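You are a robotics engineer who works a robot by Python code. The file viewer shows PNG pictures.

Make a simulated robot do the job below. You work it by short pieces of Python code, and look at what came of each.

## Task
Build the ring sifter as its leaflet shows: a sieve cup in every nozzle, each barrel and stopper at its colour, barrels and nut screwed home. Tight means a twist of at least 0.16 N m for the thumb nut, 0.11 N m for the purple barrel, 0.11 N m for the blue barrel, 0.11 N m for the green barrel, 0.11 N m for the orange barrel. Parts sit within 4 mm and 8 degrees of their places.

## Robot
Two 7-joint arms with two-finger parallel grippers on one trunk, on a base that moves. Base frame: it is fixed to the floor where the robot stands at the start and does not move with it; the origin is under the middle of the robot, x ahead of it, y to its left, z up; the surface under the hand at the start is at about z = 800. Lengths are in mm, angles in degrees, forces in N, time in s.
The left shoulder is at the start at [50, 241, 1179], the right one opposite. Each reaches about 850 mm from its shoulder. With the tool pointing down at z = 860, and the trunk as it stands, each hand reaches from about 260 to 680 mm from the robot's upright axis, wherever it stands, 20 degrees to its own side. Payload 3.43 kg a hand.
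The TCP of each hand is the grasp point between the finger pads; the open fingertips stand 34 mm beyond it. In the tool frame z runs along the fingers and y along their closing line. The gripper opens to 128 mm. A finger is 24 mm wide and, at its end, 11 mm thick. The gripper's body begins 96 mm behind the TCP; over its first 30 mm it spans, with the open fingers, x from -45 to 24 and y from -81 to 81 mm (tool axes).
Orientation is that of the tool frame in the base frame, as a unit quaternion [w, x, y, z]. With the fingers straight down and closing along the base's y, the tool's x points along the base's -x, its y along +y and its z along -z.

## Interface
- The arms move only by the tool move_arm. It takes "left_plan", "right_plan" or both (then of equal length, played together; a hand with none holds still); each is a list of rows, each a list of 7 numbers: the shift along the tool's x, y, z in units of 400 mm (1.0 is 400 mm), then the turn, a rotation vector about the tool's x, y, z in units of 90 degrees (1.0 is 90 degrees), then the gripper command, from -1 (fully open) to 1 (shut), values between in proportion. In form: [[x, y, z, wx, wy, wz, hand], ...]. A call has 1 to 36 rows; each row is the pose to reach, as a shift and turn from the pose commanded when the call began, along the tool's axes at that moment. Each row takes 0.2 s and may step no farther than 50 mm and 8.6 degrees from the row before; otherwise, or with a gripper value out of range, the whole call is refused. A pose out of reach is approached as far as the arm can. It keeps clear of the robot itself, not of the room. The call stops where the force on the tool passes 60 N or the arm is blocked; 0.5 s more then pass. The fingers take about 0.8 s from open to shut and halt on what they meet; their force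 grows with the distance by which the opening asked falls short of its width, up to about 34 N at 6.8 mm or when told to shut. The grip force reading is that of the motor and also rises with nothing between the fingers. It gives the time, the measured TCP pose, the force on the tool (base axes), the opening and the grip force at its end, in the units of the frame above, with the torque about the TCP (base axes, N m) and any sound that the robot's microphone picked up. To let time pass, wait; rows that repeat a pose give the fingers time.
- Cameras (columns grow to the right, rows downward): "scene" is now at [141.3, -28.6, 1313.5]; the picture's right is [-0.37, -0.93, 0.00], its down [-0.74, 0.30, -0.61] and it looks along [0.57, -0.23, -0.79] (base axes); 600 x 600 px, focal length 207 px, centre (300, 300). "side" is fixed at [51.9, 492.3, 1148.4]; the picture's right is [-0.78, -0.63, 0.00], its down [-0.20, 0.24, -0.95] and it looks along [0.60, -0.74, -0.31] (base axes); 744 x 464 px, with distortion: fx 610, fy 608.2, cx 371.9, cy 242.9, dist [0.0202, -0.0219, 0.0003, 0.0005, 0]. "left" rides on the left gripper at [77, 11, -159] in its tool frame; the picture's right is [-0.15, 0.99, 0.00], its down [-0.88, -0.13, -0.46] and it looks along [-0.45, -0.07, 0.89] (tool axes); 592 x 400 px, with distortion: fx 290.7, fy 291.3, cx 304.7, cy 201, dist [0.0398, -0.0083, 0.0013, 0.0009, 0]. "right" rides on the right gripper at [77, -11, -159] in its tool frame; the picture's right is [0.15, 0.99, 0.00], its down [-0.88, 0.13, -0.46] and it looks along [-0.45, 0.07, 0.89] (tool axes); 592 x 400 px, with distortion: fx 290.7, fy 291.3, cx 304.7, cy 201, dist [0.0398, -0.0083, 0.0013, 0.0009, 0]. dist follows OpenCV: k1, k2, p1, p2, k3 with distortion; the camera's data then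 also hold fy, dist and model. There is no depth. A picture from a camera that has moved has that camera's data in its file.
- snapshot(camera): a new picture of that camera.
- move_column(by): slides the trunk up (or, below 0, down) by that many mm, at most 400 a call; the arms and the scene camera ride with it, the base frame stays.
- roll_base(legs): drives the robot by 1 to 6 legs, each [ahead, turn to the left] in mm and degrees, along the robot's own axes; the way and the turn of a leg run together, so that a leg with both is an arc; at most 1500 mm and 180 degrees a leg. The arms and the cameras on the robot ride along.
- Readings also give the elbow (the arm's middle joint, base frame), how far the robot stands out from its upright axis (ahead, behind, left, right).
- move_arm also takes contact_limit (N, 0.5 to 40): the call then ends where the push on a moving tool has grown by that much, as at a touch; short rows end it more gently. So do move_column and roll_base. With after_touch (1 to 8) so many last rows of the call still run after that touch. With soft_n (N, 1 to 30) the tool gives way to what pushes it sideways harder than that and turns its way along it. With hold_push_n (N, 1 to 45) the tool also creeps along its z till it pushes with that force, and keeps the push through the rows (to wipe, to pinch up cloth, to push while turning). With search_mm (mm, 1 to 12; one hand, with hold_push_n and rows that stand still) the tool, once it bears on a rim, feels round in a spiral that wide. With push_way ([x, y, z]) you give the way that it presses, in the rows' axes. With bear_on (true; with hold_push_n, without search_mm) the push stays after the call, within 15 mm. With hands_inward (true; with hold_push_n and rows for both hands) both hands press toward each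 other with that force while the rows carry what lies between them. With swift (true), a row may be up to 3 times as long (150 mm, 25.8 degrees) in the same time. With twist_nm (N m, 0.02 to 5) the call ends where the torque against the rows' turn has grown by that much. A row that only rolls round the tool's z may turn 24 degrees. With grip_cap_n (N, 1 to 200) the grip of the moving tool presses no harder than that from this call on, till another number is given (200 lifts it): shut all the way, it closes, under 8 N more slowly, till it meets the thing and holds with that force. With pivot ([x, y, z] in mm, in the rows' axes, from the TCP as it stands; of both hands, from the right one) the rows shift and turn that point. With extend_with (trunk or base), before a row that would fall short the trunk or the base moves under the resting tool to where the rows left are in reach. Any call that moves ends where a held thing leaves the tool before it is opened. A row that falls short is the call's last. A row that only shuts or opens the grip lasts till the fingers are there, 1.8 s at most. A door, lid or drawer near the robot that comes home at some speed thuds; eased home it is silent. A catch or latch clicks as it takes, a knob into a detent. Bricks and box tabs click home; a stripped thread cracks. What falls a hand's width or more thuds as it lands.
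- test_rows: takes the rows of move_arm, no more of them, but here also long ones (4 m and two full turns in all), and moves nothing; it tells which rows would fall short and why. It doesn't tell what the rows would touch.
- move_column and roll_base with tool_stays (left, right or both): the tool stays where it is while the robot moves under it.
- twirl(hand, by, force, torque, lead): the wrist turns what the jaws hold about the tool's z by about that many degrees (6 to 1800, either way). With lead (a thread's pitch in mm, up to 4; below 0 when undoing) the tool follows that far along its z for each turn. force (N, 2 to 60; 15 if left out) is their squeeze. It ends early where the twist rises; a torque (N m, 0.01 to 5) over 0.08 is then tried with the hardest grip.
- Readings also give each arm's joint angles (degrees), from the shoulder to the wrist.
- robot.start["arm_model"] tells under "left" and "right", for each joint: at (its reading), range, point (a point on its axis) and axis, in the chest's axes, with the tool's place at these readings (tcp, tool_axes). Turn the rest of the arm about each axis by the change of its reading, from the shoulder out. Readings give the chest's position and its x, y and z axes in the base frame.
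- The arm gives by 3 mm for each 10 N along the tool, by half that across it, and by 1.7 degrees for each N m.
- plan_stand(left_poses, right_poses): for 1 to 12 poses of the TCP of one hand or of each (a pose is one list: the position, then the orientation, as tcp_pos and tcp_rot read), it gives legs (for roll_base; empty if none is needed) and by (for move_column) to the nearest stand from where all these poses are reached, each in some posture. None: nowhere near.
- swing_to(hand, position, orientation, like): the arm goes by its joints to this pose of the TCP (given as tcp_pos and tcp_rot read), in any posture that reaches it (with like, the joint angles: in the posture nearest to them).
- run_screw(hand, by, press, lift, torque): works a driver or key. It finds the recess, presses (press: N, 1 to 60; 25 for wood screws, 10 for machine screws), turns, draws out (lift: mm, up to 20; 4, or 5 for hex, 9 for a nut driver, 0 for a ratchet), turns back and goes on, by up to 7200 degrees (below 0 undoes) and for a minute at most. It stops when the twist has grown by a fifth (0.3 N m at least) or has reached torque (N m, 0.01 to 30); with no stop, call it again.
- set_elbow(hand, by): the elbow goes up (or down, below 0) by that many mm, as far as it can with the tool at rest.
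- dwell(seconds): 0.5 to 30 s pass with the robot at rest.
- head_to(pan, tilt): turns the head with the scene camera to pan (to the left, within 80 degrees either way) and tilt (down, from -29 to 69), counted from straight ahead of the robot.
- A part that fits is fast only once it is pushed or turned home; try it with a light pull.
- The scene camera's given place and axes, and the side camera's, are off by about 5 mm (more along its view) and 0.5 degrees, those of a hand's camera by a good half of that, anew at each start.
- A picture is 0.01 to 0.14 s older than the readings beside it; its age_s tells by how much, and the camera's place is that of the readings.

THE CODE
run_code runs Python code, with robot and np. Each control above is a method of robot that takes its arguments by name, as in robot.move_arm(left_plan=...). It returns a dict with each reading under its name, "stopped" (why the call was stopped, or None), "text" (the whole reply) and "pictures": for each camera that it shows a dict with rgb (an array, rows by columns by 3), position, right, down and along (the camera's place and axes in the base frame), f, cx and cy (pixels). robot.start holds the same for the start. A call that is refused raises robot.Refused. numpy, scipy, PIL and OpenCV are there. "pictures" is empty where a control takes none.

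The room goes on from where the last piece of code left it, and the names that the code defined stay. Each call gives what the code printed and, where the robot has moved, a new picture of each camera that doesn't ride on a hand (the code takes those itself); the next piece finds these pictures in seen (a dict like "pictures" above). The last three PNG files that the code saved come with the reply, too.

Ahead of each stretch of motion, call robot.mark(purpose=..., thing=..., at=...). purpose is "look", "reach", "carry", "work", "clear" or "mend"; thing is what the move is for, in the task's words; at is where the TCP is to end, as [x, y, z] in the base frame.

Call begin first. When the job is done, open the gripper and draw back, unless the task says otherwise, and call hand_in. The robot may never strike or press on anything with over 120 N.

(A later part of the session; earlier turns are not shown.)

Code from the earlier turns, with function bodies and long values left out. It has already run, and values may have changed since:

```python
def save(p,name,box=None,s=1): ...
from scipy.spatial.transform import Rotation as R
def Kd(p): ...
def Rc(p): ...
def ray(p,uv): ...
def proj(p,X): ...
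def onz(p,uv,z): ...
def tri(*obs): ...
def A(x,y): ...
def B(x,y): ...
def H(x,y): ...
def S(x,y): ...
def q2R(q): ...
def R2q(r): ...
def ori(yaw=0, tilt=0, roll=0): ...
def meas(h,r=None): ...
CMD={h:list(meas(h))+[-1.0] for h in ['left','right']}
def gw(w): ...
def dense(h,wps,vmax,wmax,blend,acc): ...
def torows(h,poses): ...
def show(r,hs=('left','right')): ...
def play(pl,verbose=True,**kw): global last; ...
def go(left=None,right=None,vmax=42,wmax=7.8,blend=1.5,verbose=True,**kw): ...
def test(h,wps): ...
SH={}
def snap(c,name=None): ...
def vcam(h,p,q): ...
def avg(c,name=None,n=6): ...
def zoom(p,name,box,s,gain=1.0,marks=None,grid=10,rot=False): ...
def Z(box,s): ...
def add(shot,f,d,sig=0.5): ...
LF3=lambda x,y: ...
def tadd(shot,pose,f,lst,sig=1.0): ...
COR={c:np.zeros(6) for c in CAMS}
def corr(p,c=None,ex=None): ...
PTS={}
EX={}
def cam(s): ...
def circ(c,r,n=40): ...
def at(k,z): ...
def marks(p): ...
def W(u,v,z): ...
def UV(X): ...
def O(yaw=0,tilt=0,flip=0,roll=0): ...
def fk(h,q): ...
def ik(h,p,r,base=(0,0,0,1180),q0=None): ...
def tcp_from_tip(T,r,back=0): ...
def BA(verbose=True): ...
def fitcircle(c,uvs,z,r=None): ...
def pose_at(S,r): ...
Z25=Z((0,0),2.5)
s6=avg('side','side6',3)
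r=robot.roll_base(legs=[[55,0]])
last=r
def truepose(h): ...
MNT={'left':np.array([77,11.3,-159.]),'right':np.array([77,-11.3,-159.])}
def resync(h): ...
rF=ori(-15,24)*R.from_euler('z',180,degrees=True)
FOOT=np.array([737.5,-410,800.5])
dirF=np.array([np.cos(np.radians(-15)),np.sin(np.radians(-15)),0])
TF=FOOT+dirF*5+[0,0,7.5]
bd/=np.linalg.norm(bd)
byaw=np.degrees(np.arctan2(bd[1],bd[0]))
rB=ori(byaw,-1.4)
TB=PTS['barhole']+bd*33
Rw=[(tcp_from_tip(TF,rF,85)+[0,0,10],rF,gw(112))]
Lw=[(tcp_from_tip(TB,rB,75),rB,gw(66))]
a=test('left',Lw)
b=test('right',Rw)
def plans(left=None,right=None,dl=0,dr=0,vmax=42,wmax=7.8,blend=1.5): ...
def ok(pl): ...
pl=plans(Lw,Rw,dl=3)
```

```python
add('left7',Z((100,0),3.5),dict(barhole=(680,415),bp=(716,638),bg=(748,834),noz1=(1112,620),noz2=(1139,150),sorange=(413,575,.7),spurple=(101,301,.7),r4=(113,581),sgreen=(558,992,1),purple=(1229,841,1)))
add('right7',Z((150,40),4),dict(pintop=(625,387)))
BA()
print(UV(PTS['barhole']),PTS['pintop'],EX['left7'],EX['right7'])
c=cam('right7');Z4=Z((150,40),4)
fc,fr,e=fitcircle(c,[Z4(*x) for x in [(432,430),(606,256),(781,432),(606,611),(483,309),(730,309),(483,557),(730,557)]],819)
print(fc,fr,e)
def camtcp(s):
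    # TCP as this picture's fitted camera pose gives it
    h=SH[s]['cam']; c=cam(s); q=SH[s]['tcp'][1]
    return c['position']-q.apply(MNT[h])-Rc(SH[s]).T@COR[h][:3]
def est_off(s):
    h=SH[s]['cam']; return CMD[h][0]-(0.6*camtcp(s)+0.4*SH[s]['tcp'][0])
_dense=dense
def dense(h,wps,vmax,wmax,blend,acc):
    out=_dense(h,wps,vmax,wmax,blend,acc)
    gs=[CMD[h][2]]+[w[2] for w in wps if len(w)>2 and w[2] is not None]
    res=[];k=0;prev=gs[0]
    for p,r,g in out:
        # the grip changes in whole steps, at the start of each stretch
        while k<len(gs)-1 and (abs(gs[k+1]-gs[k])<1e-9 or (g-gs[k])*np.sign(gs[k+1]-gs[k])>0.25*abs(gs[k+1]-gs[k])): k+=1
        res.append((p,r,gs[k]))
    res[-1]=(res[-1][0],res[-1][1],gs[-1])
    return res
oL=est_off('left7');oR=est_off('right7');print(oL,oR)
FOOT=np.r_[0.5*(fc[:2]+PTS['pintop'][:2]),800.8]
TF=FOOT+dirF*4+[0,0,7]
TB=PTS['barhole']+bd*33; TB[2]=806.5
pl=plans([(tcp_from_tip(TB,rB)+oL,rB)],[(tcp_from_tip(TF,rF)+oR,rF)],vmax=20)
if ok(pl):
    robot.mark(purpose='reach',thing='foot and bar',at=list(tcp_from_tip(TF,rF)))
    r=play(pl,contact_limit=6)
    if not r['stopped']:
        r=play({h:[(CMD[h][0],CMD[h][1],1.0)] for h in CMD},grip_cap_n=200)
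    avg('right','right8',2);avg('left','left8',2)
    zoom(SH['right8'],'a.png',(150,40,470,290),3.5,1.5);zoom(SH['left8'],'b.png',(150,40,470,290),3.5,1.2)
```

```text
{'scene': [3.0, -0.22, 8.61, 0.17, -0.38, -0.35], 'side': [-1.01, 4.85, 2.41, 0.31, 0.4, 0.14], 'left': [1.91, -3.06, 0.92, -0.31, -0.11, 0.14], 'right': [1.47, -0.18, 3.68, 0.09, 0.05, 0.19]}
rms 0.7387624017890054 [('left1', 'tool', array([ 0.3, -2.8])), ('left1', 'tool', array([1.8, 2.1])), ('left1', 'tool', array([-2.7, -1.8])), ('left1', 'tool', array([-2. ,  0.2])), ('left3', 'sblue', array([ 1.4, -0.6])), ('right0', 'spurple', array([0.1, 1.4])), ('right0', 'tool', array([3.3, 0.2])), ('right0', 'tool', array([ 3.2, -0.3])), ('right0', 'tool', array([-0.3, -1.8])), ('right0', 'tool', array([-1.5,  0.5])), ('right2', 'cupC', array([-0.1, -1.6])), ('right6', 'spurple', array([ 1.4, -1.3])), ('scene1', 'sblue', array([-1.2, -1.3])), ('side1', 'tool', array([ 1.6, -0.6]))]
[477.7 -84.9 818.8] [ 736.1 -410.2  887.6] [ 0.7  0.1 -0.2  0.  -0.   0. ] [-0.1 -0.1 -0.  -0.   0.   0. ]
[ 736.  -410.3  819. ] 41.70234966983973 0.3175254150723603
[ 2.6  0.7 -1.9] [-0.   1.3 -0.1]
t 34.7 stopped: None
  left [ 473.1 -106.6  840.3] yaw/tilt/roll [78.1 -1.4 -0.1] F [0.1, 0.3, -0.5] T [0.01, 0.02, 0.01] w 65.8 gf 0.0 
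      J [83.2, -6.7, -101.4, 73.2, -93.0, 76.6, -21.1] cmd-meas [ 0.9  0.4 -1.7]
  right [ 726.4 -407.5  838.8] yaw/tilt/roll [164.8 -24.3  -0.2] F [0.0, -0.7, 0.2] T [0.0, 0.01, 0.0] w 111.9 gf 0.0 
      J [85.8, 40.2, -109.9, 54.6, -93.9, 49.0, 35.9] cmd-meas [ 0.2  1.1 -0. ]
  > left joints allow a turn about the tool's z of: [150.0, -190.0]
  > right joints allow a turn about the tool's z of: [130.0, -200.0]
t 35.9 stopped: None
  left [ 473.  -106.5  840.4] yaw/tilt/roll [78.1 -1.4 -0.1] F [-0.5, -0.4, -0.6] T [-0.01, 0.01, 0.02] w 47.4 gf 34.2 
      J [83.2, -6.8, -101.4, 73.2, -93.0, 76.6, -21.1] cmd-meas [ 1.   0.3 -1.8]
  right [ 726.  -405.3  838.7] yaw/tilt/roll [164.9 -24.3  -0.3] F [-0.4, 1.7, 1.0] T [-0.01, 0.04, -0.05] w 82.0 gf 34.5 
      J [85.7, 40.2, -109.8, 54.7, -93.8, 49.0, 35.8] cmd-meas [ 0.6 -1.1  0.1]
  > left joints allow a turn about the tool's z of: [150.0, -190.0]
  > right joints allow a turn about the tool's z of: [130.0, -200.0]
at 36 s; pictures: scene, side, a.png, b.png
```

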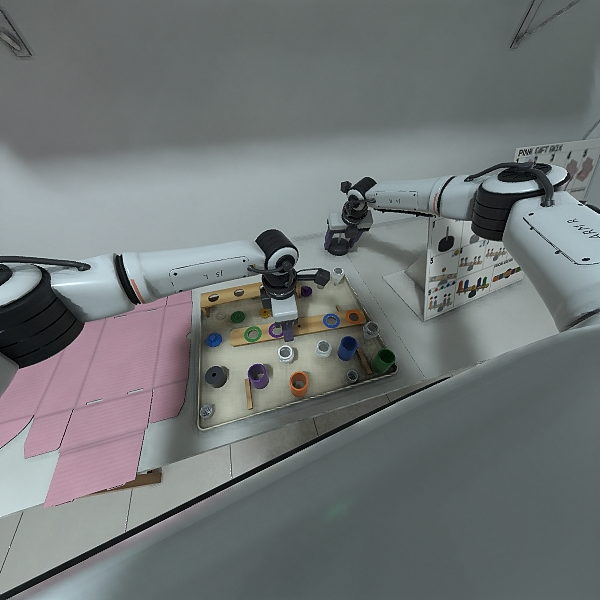

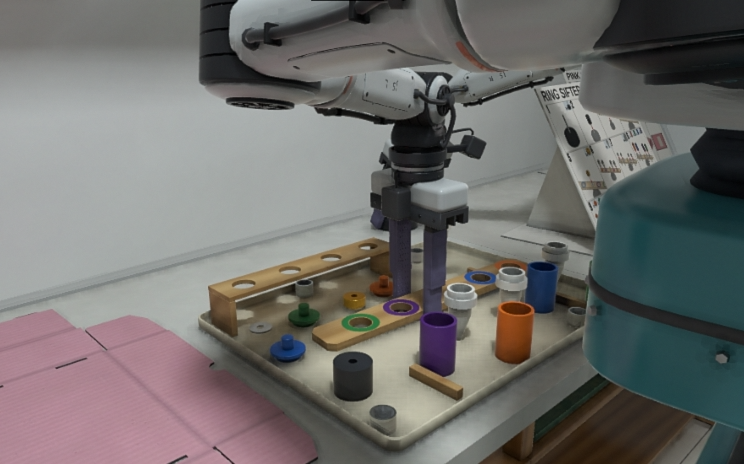

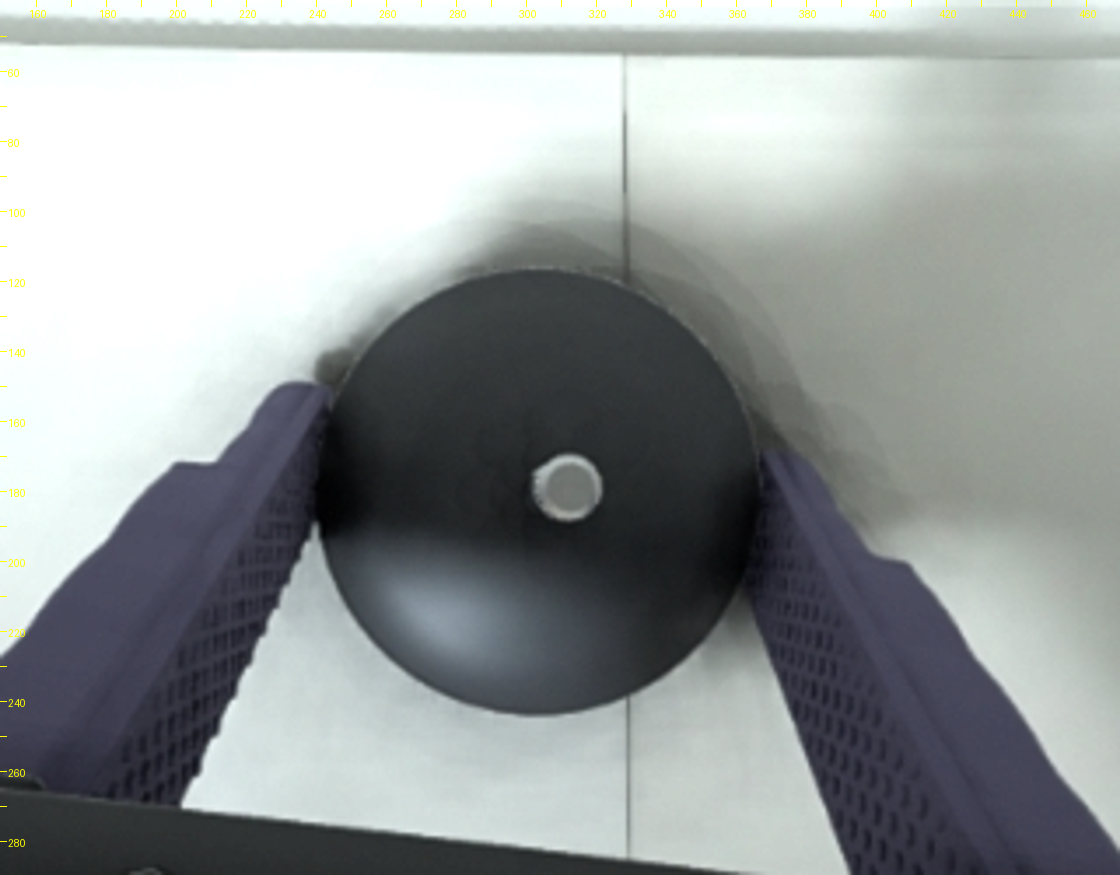

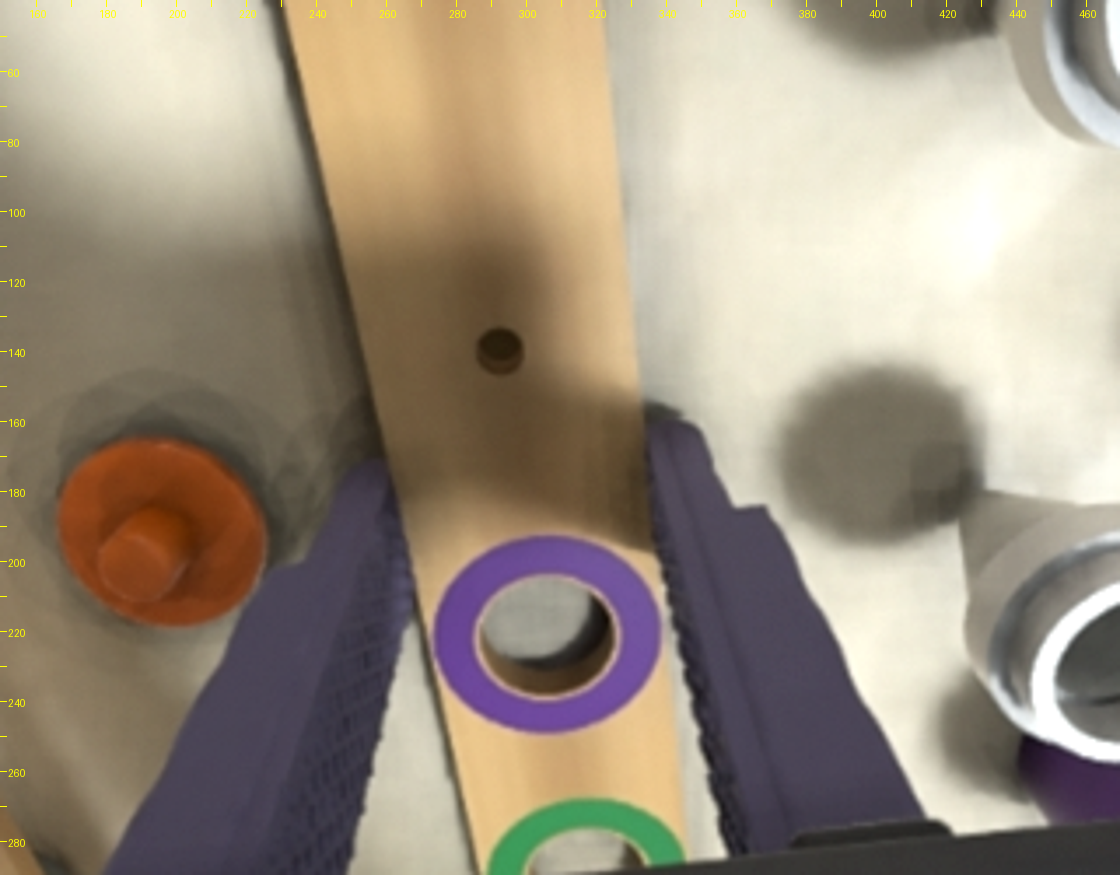

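```python
robot.mark(purpose='carry',thing='foot and bar',at=list(CMD['right'][0]+[0,0,20]))
r=go(left=[(CMD['left'][0]+[0,0,20],)],right=[(CMD['right'][0]+[0,0,20],)],vmax=6,contact_limit=25)
avg('right','right9',2);avg('left','left9',2)
zoom(SH['right9'],'a.png',(150,40,470,290),3,1.5);zoom(SH['left9'],'b.png',(150,40,470,290),3,1.2)
```

```text
t 38.1 stopped: None
  left [ 472.  -106.9  859.5] yaw/tilt/roll [78.1 -1.3  0. ] F [0.4, 0.0, -0.7] T [0.01, 0.0, 0.03] w 47.4 gf 34.0 
      J [85.1, -6.3, -100.0, 74.6, -91.8, 78.3, -20.5] cmd-meas [ 2.   0.7 -0.9]
  right [ 727.4 -407.4  855.1] yaw/tilt/roll [164.9 -23.9   0.1] F [-0.4, -1.3, -9.9] T [-0.07, 0.07, -0.07] w 81.9 gf 34.0 
      J [87.7, 40.9, -109.6, 55.9, -94.0, 51.2, 35.9] cmd-meas [-0.8  1.   3.7]
  > left joints allow a turn about the tool's z of: [150.0, -190.0]
  > right joints allow a turn about the tool's z of: [130.0, -200.0]
at 38 s; pictures: scene, side, a.png, b.png
```

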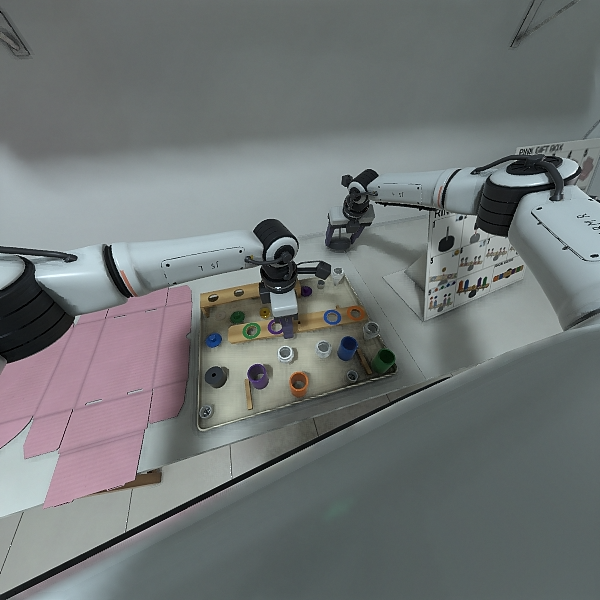

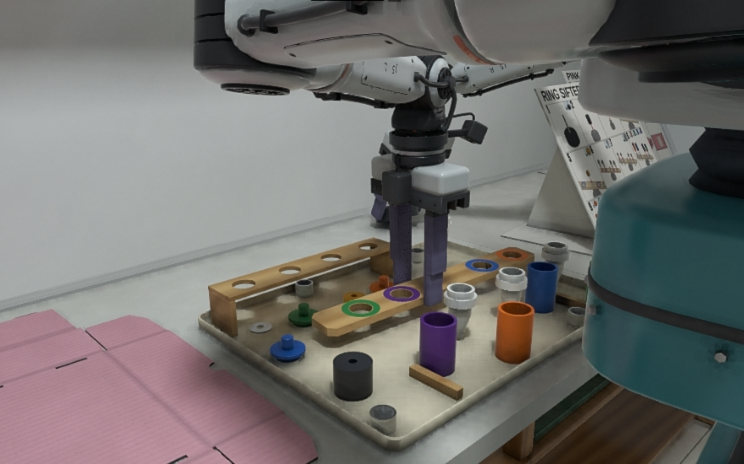

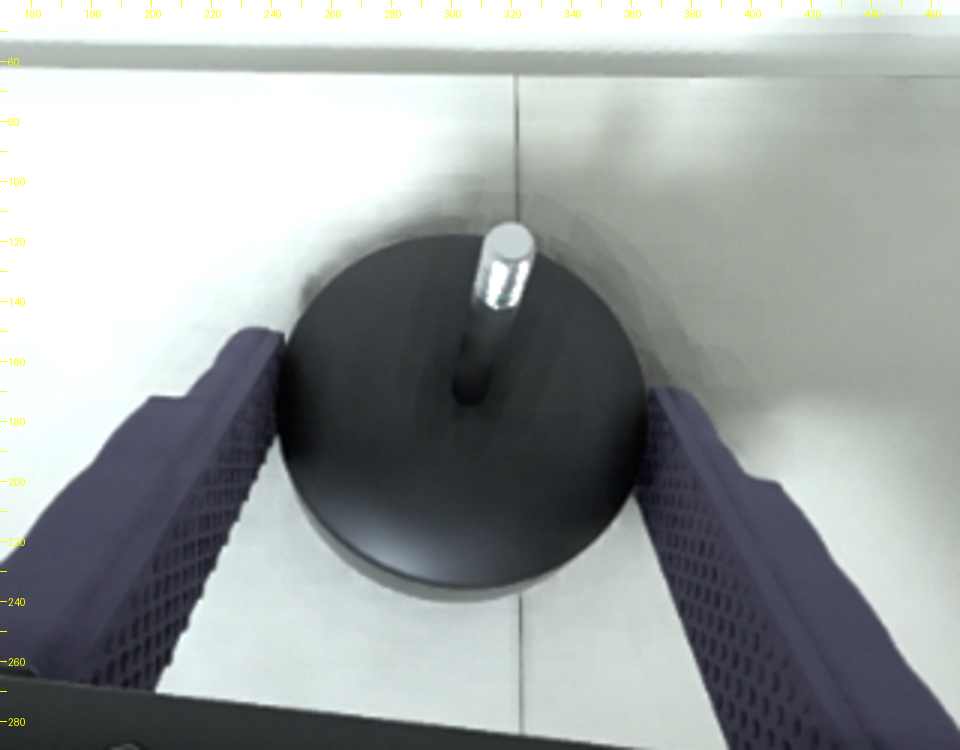

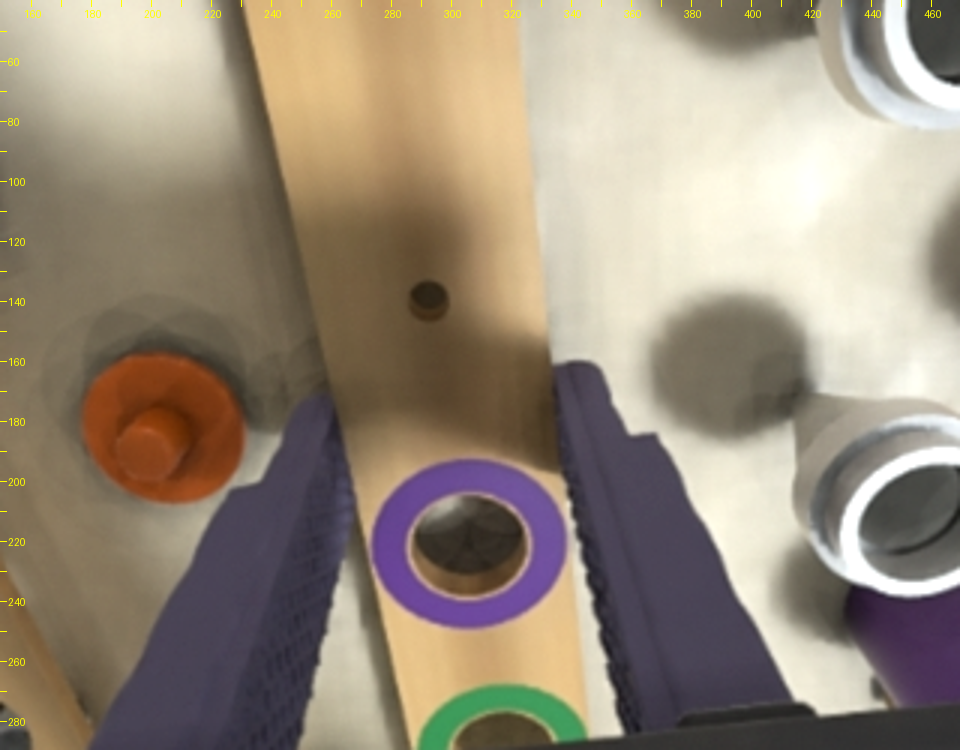

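```python
robot.mark(purpose='mend',thing='foot',at=list(CMD['right'][0]+[0,0,-20]))
pl=plans([(CMD['left'][0]+[0,0,100],)],[(CMD['right'][0]+[0,0,-20.3],None,None,5)],vmax=25)
r=play(pl)
avg('right','right9',2)
zoom(SH['right9'],'a.png',(150,40,470,290),3,1.5)
```

```text
t 40.4 stopped: None
  left [ 475.3 -109.2  960.4] yaw/tilt/roll [78.1 -1.4 -0.1] F [-0.7, 0.6, -1.4] T [0.02, 0.03, -0.01] w 47.4 gf 34.0 
      J [94.4, -5.6, -92.3, 76.0, -84.7, 87.1, -20.6] cmd-meas [-1.3  3.  -1.8]
  right [ 726.3 -406.4  840.4] yaw/tilt/roll [164.8 -24.   -0.2] F [-1.5, 1.9, -0.2] T [-0.28, 0.23, -0.01] w 81.9 gf 33.9 
      J [85.7, 40.3, -109.4, 54.5, -93.9, 49.4, 35.5] cmd-meas [ 0.3  0.  -1.9]
  > left joints allow a turn about the tool's z of: [150.0, -190.0]
  > right joints allow a turn about the tool's z of: [130.0, -200.0]
at 40 s; pictures: scene, side, a.png
```

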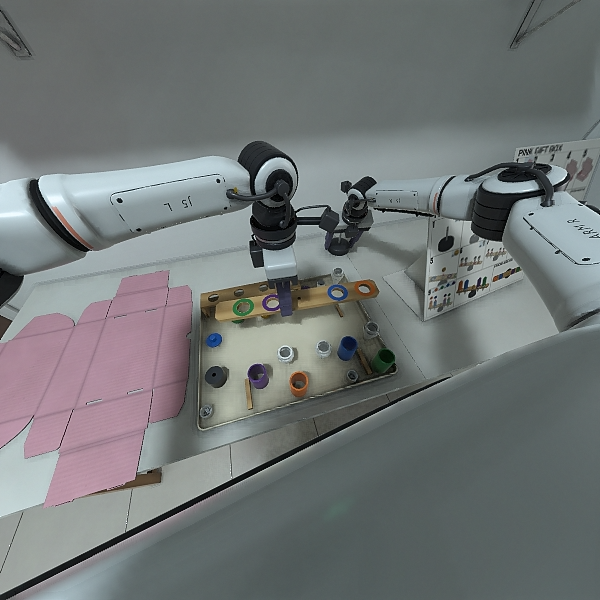

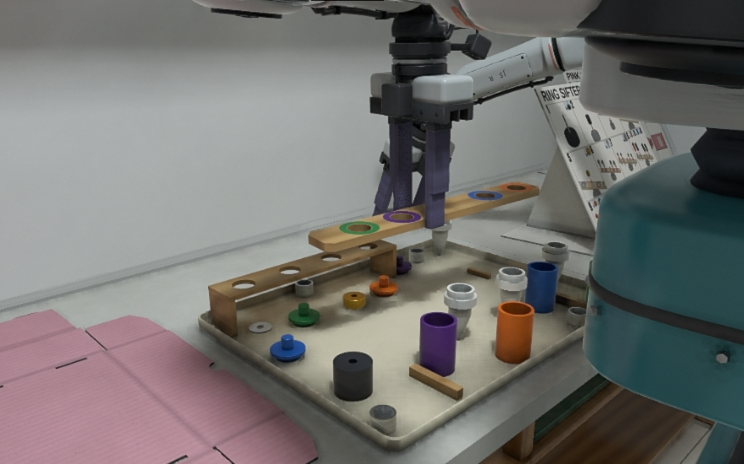

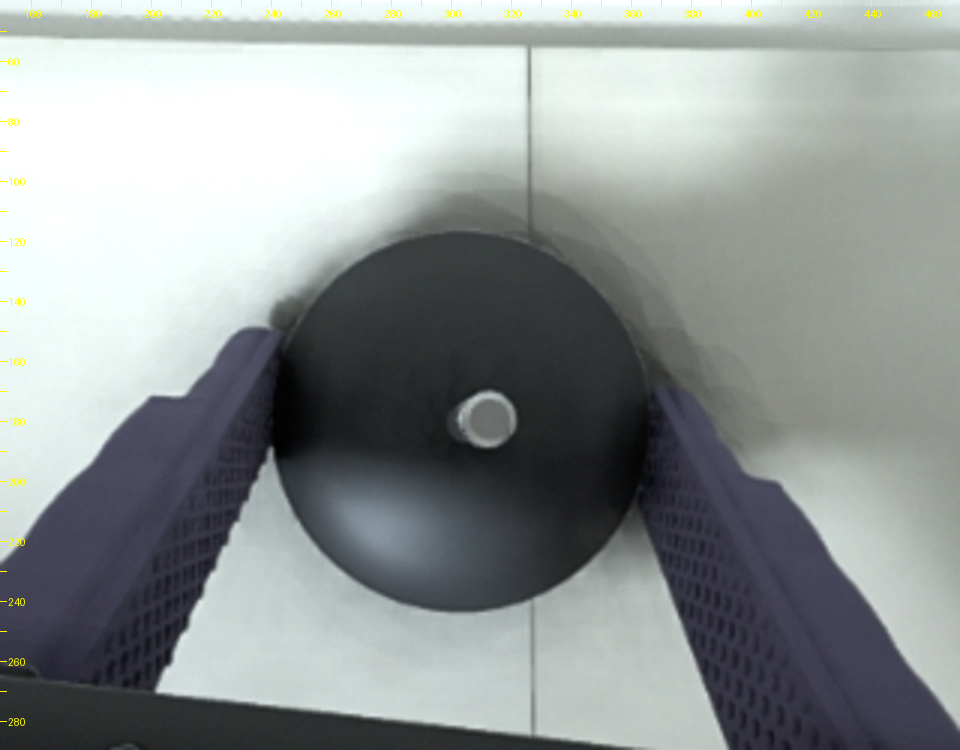

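```python
robot.mark(purpose='mend',thing='foot',at=list(CMD['right'][0]+[0,0,48]))
play({'right':[(CMD['right'][0],rF,gw(96))]},verbose=False)
TP=FOOT+dirF*6+[0,0,55]
pl=plans([(W(490,60,985),rB),(W(500,470,990),rB)],[(tcp_from_tip(TP,rF)+oR+[0,0,-12],rF,gw(96),14),(tcp_from_tip(TP,rF)+oR,rF,gw(30),6)])
if ok(pl):
    play(pl)
    play({'right':[(CMD['right'][0],rF,1.0)]})
    avg('right','right9',2)
    zoom(SH['right9'],'a.png',(200,80,420,290),4,1.5)
```

```text
t 44.6 stopped: None
  left [550.9 406.5 990.8] yaw/tilt/roll [78.1 -1.4 -0.1] F [-0.3, -0.8, -0.9] T [0.05, -0.01, 0.0] w 47.4 gf 34.0 
      J [97.8, 61.9, -92.0, 83.7, -85.5, 94.9, -80.0] cmd-meas [ 0.5  2.  -0.8]
  right [ 727.5 -408.2  887.5] yaw/tilt/roll [164.8 -24.1  -0.2] F [-0.2, 0.1, 0.5] T [-0.05, 0.03, -0.01] w 30.4 gf 0.0 
      J [91.5, 42.3, -109.7, 58.3, -93.2, 54.2, 35.7] cmd-meas [ 1.   1.3 -0.7]
  > left joints allow a turn about the tool's z of: [90.0, -250.0]
  > right joints allow a turn about the tool's z of: [130.0, -200.0]
t 45.3 stopped: None
  right [ 727.5 -408.5  887.4] yaw/tilt/roll [164.8 -24.1  -0.1] F [0.6, -1.3, 0.2] T [0.01, 0.06, 0.0] w 7.8 gf 33.3 
      J [91.5, 42.2, -109.7, 58.2, -93.2, 54.3, 35.7] cmd-meas [ 1.   1.6 -0.6]
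  > right joints allow a turn about the tool's z of: [130.0, -200.0]
at 45 s; pictures: scene, side, a.png
```

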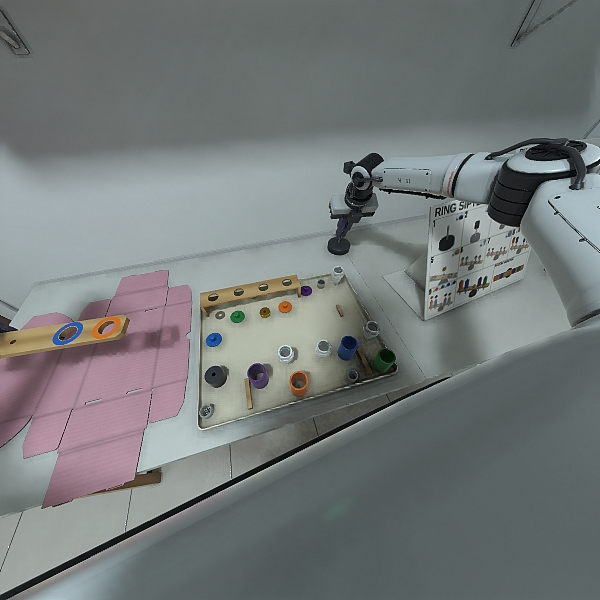

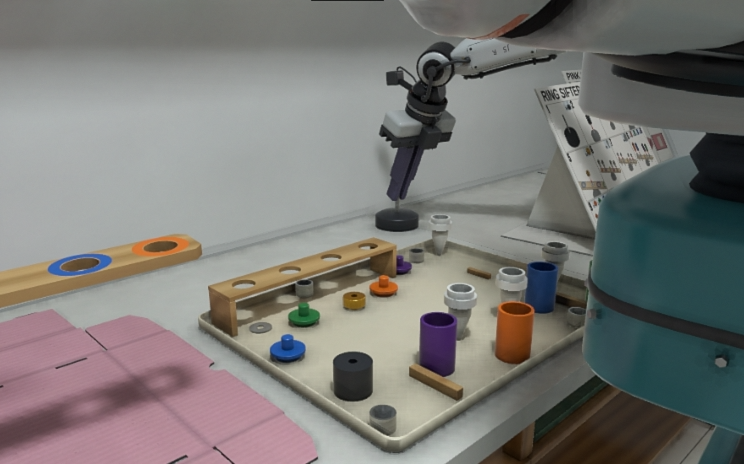

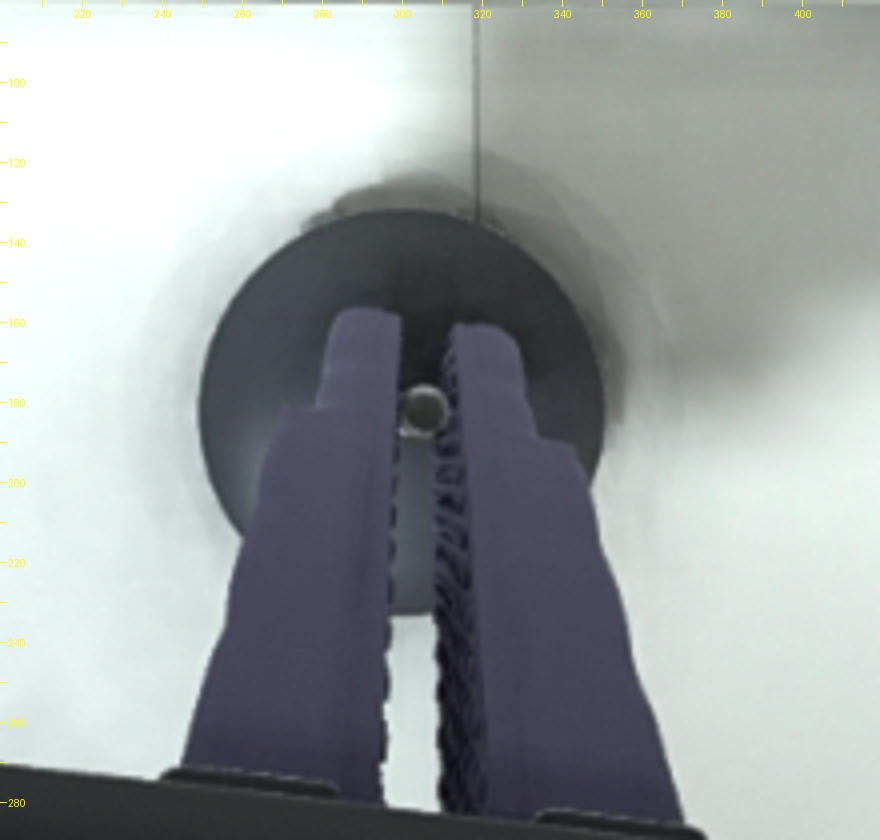

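```python
robot.mark(purpose='carry',thing='foot',at=list(W(470,-45,990)))
p0=CMD['right'][0].copy(); footgrip=(p0.copy(),rF)
r=go(right=[(p0+[0,0,25],rF,1.0,10),(p0+[-15,8,100],rF,1.0,22)])
avg('right','right9',2)
zoom(SH['right9'],'a.png',(200,80,420,290),4,1.5)
zoom(corr(snap('side')),'b.png',(340,90,460,240),6,1.3)
```

```text
t 48.0 stopped: None
  right [ 712.8 -400.   985.3] yaw/tilt/roll [164.9 -23.8  -0.2] F [-0.7, -1.1, -10.6] T [0.01, 0.1, -0.03] w 7.8 gf 34.2 
      J [103.2, 46.1, -108.7, 66.7, -92.2, 65.6, 37.3] cmd-meas [0.7 1.1 1.5]
  > right joints allow a turn about the tool's z of: [130.0, -210.0]
at 48 s; pictures: scene, side, a.png, b.png
```

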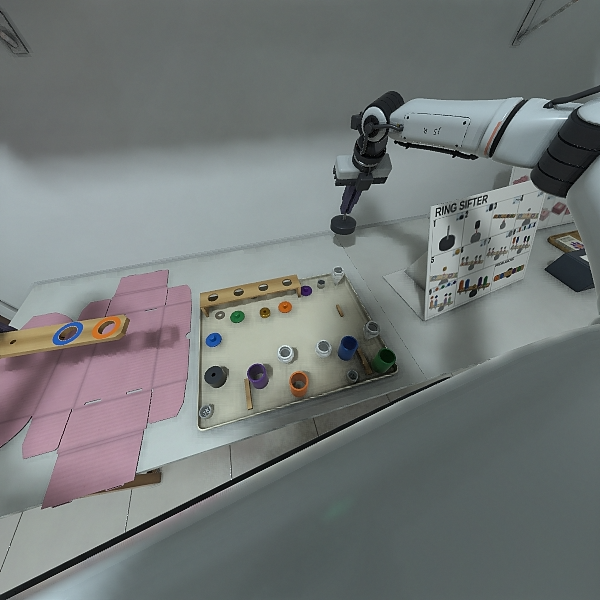

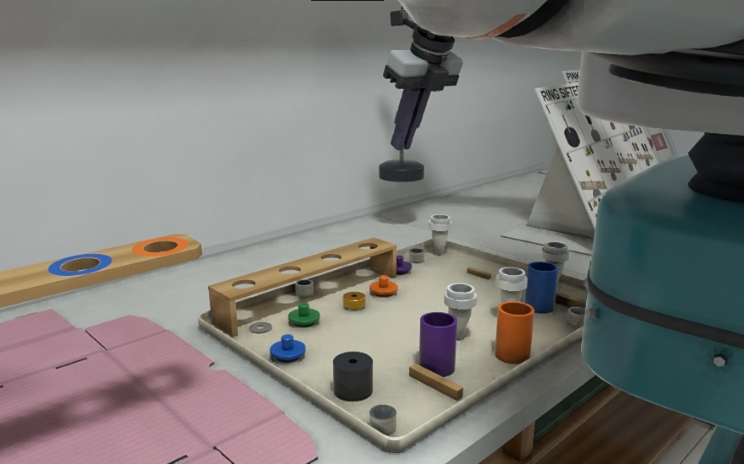

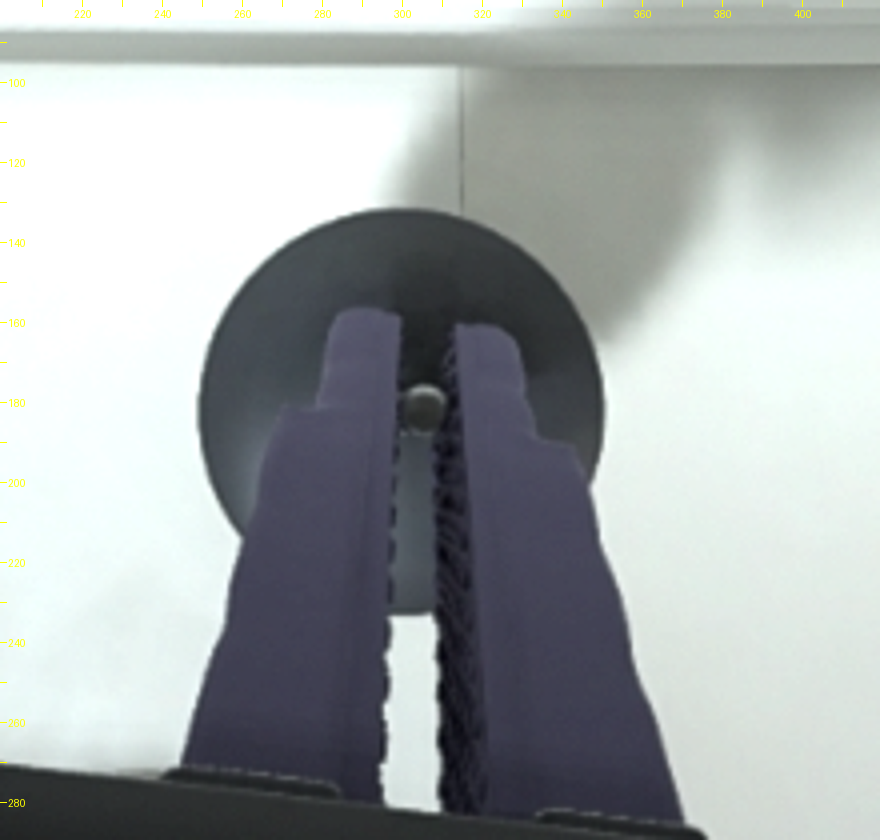

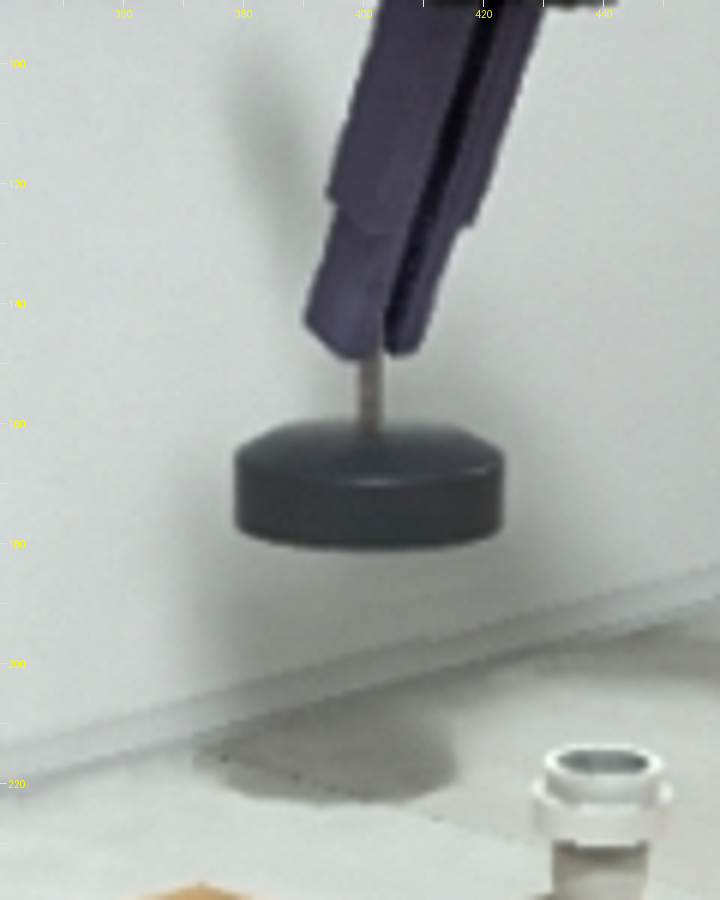

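```python
rel=footgrip[0]-FOOT
Rw=[(W(600,-150,900)+rel,rF,1.0,30),(W(478,-47,885)+rel,rF,1.0,30),(W(472,-45,835)+rel,rF,1.0,18),(W(464,-45,816)+rel,rF,1.0,10)]
pl=plans(None,Rw,blend=2)
if ok(pl):
    robot.mark(purpose='carry',thing='foot',at=list(W(463,-45,804.3)+rel))
    r=play(pl)
    r=go(right=[(W(463,-45,804.3)+rel+[0,0,-0.5],rF,1.0,4)],contact_limit=14,blend=1)
    avg('right','right10',2)
    zoom(SH['right10'],'a.png',(100,0,520,290),3,1.3)
```

```text
t 53.1 stopped: None
  right [446.6 -94.3 901.6] yaw/tilt/roll [164.9 -23.8  -0.2] F [-0.1, -0.3, -10.7] T [0.06, 0.1, -0.02] w 7.8 gf 34.1 
      J [102.2, 23.3, -113.7, 127.3, -114.0, 80.4, 123.1] cmd-meas [ 1.4 -1.2  0.4]
  > right joints allow a turn about the tool's z of: [70.0, -310.0]
t 54.3 stopped: None
  right [447.1 -95.9 891.4] yaw/tilt/roll [164.8 -24.1  -0.1] F [-1.6, 1.5, -7.6] T [-0.1, 0.1, -0.03] w 7.8 gf 33.6 
      J [100.7, 22.8, -114.8, 127.0, -116.0, 80.1, 124.1] cmd-meas [-0.1  0.5 -1.6]
  > right joints allow a turn about the tool's z of: [70.0, -310.0]
at 54 s; pictures: scene, side, a.png
```

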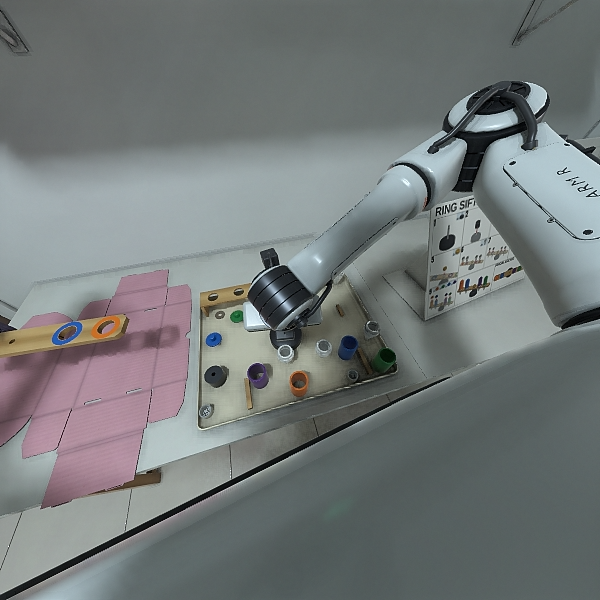

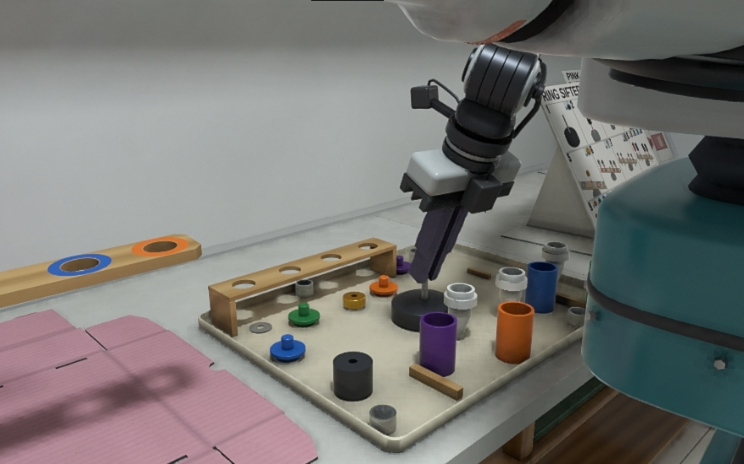

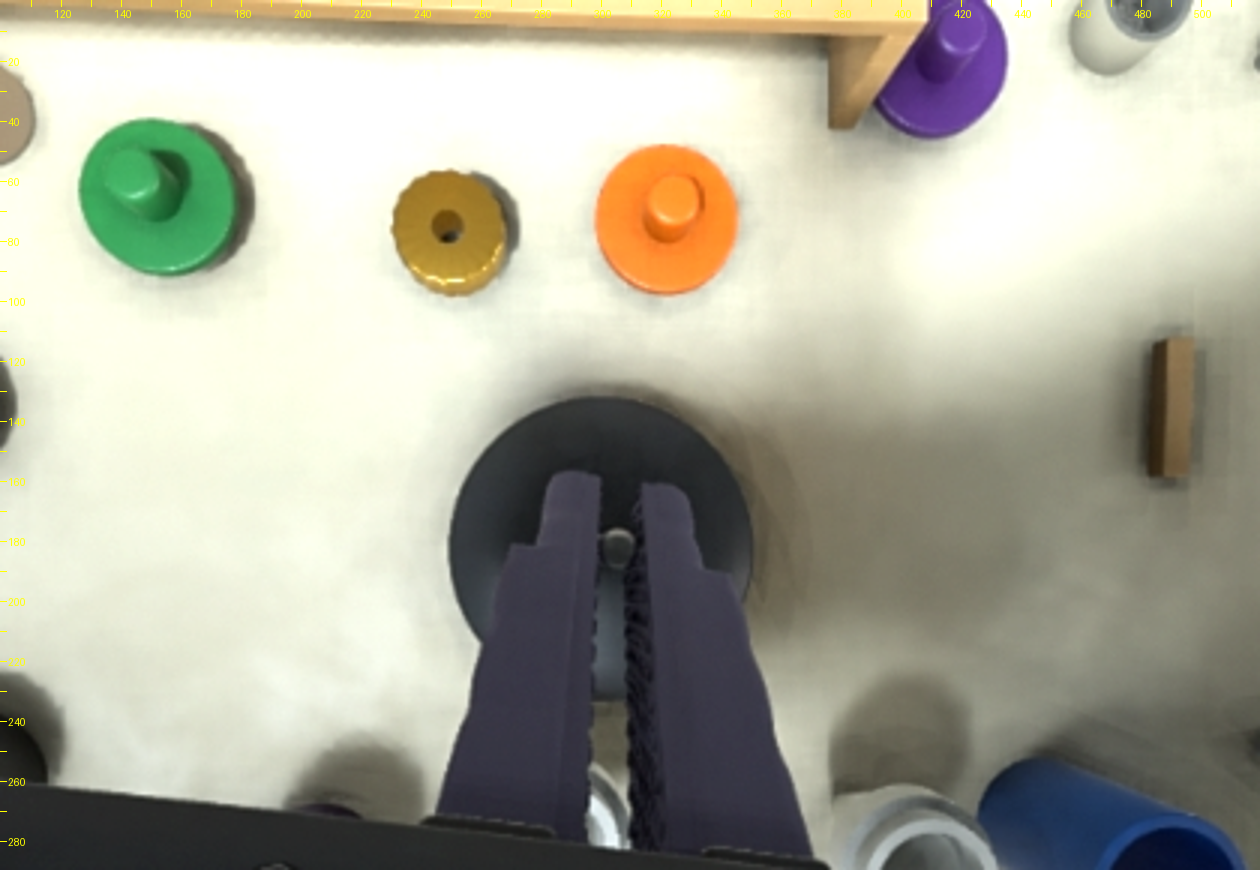

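```python
add('right10',Z((100,0),3),dict(nut=(447,226),sorange=(673,198),sgreen=(133,170,.7),spurple=(961,27,.8)))
play({'right':[(CMD['right'][0]+[0,0,-2],rF,1.0),(CMD['right'][0]+[0,0,-2],rF,1.0)]})
robot.mark(purpose='clear',thing='foot',at=list(CMD['right'][0]+[0,0,50]))
play({'right':[(CMD['right'][0],rF,gw(32))]},verbose=False)
rV=O(0,0,180)
robot.mark(purpose='reach',thing='spacer',at=list(at('spacer',850)))
pl=plans(None,[(CMD['right'][0]+[0,0,55],rF,gw(32),25),(at('spacer',935)+W(0,-40,0),O(3,4,180),gw(54)),(at('spacer',900),O(5,0,180),gw(54),22)])
if ok(pl):
    play(pl)
    avg('right','right11',3); c=cam('right11')
    zoom(c,'a.png',(120,0,592,290),3,1.3,[proj(c,circ(PTS['spacer'],20))]+[proj(c,PTS[k]) for k in['sblue','purple','cupA','noz1']])
    s=corr(avg('side','side11',3)); zoom(s,'b.png',(380,240,480,340),9,1.4)
```

```text
t 54.8 stopped: None
  right [447.1 -95.7 891.4] yaw/tilt/roll [164.8 -24.2   0. ] F [-2.1, -0.8, -1.0] T [-0.12, -0.04, -0.02] w 7.8 gf 34.2 
      J [100.6, 22.7, -114.8, 126.9, -116.0, 80.2, 124.0] cmd-meas [-0.1  0.3 -3.6]
  > right joints allow a turn about the tool's z of: [70.0, -310.0]
t 59.0 stopped: None
  right [409.5  87.7 900.2] yaw/tilt/roll [178.4  -0.1   0.3] F [-0.5, -0.1, -0.5] T [-0.01, 0.01, -0.02] w 53.8 gf 0.0 
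      J [93.8, -2.9, -100.6, 92.3, -86.7, 79.3, 96.1] cmd-meas [ 2.2  0.1 -0.2]
  > right joints allow a turn about the tool's z of: [80.0, -260.0]
at 59 s; pictures: scene, side, a.png, b.png
```

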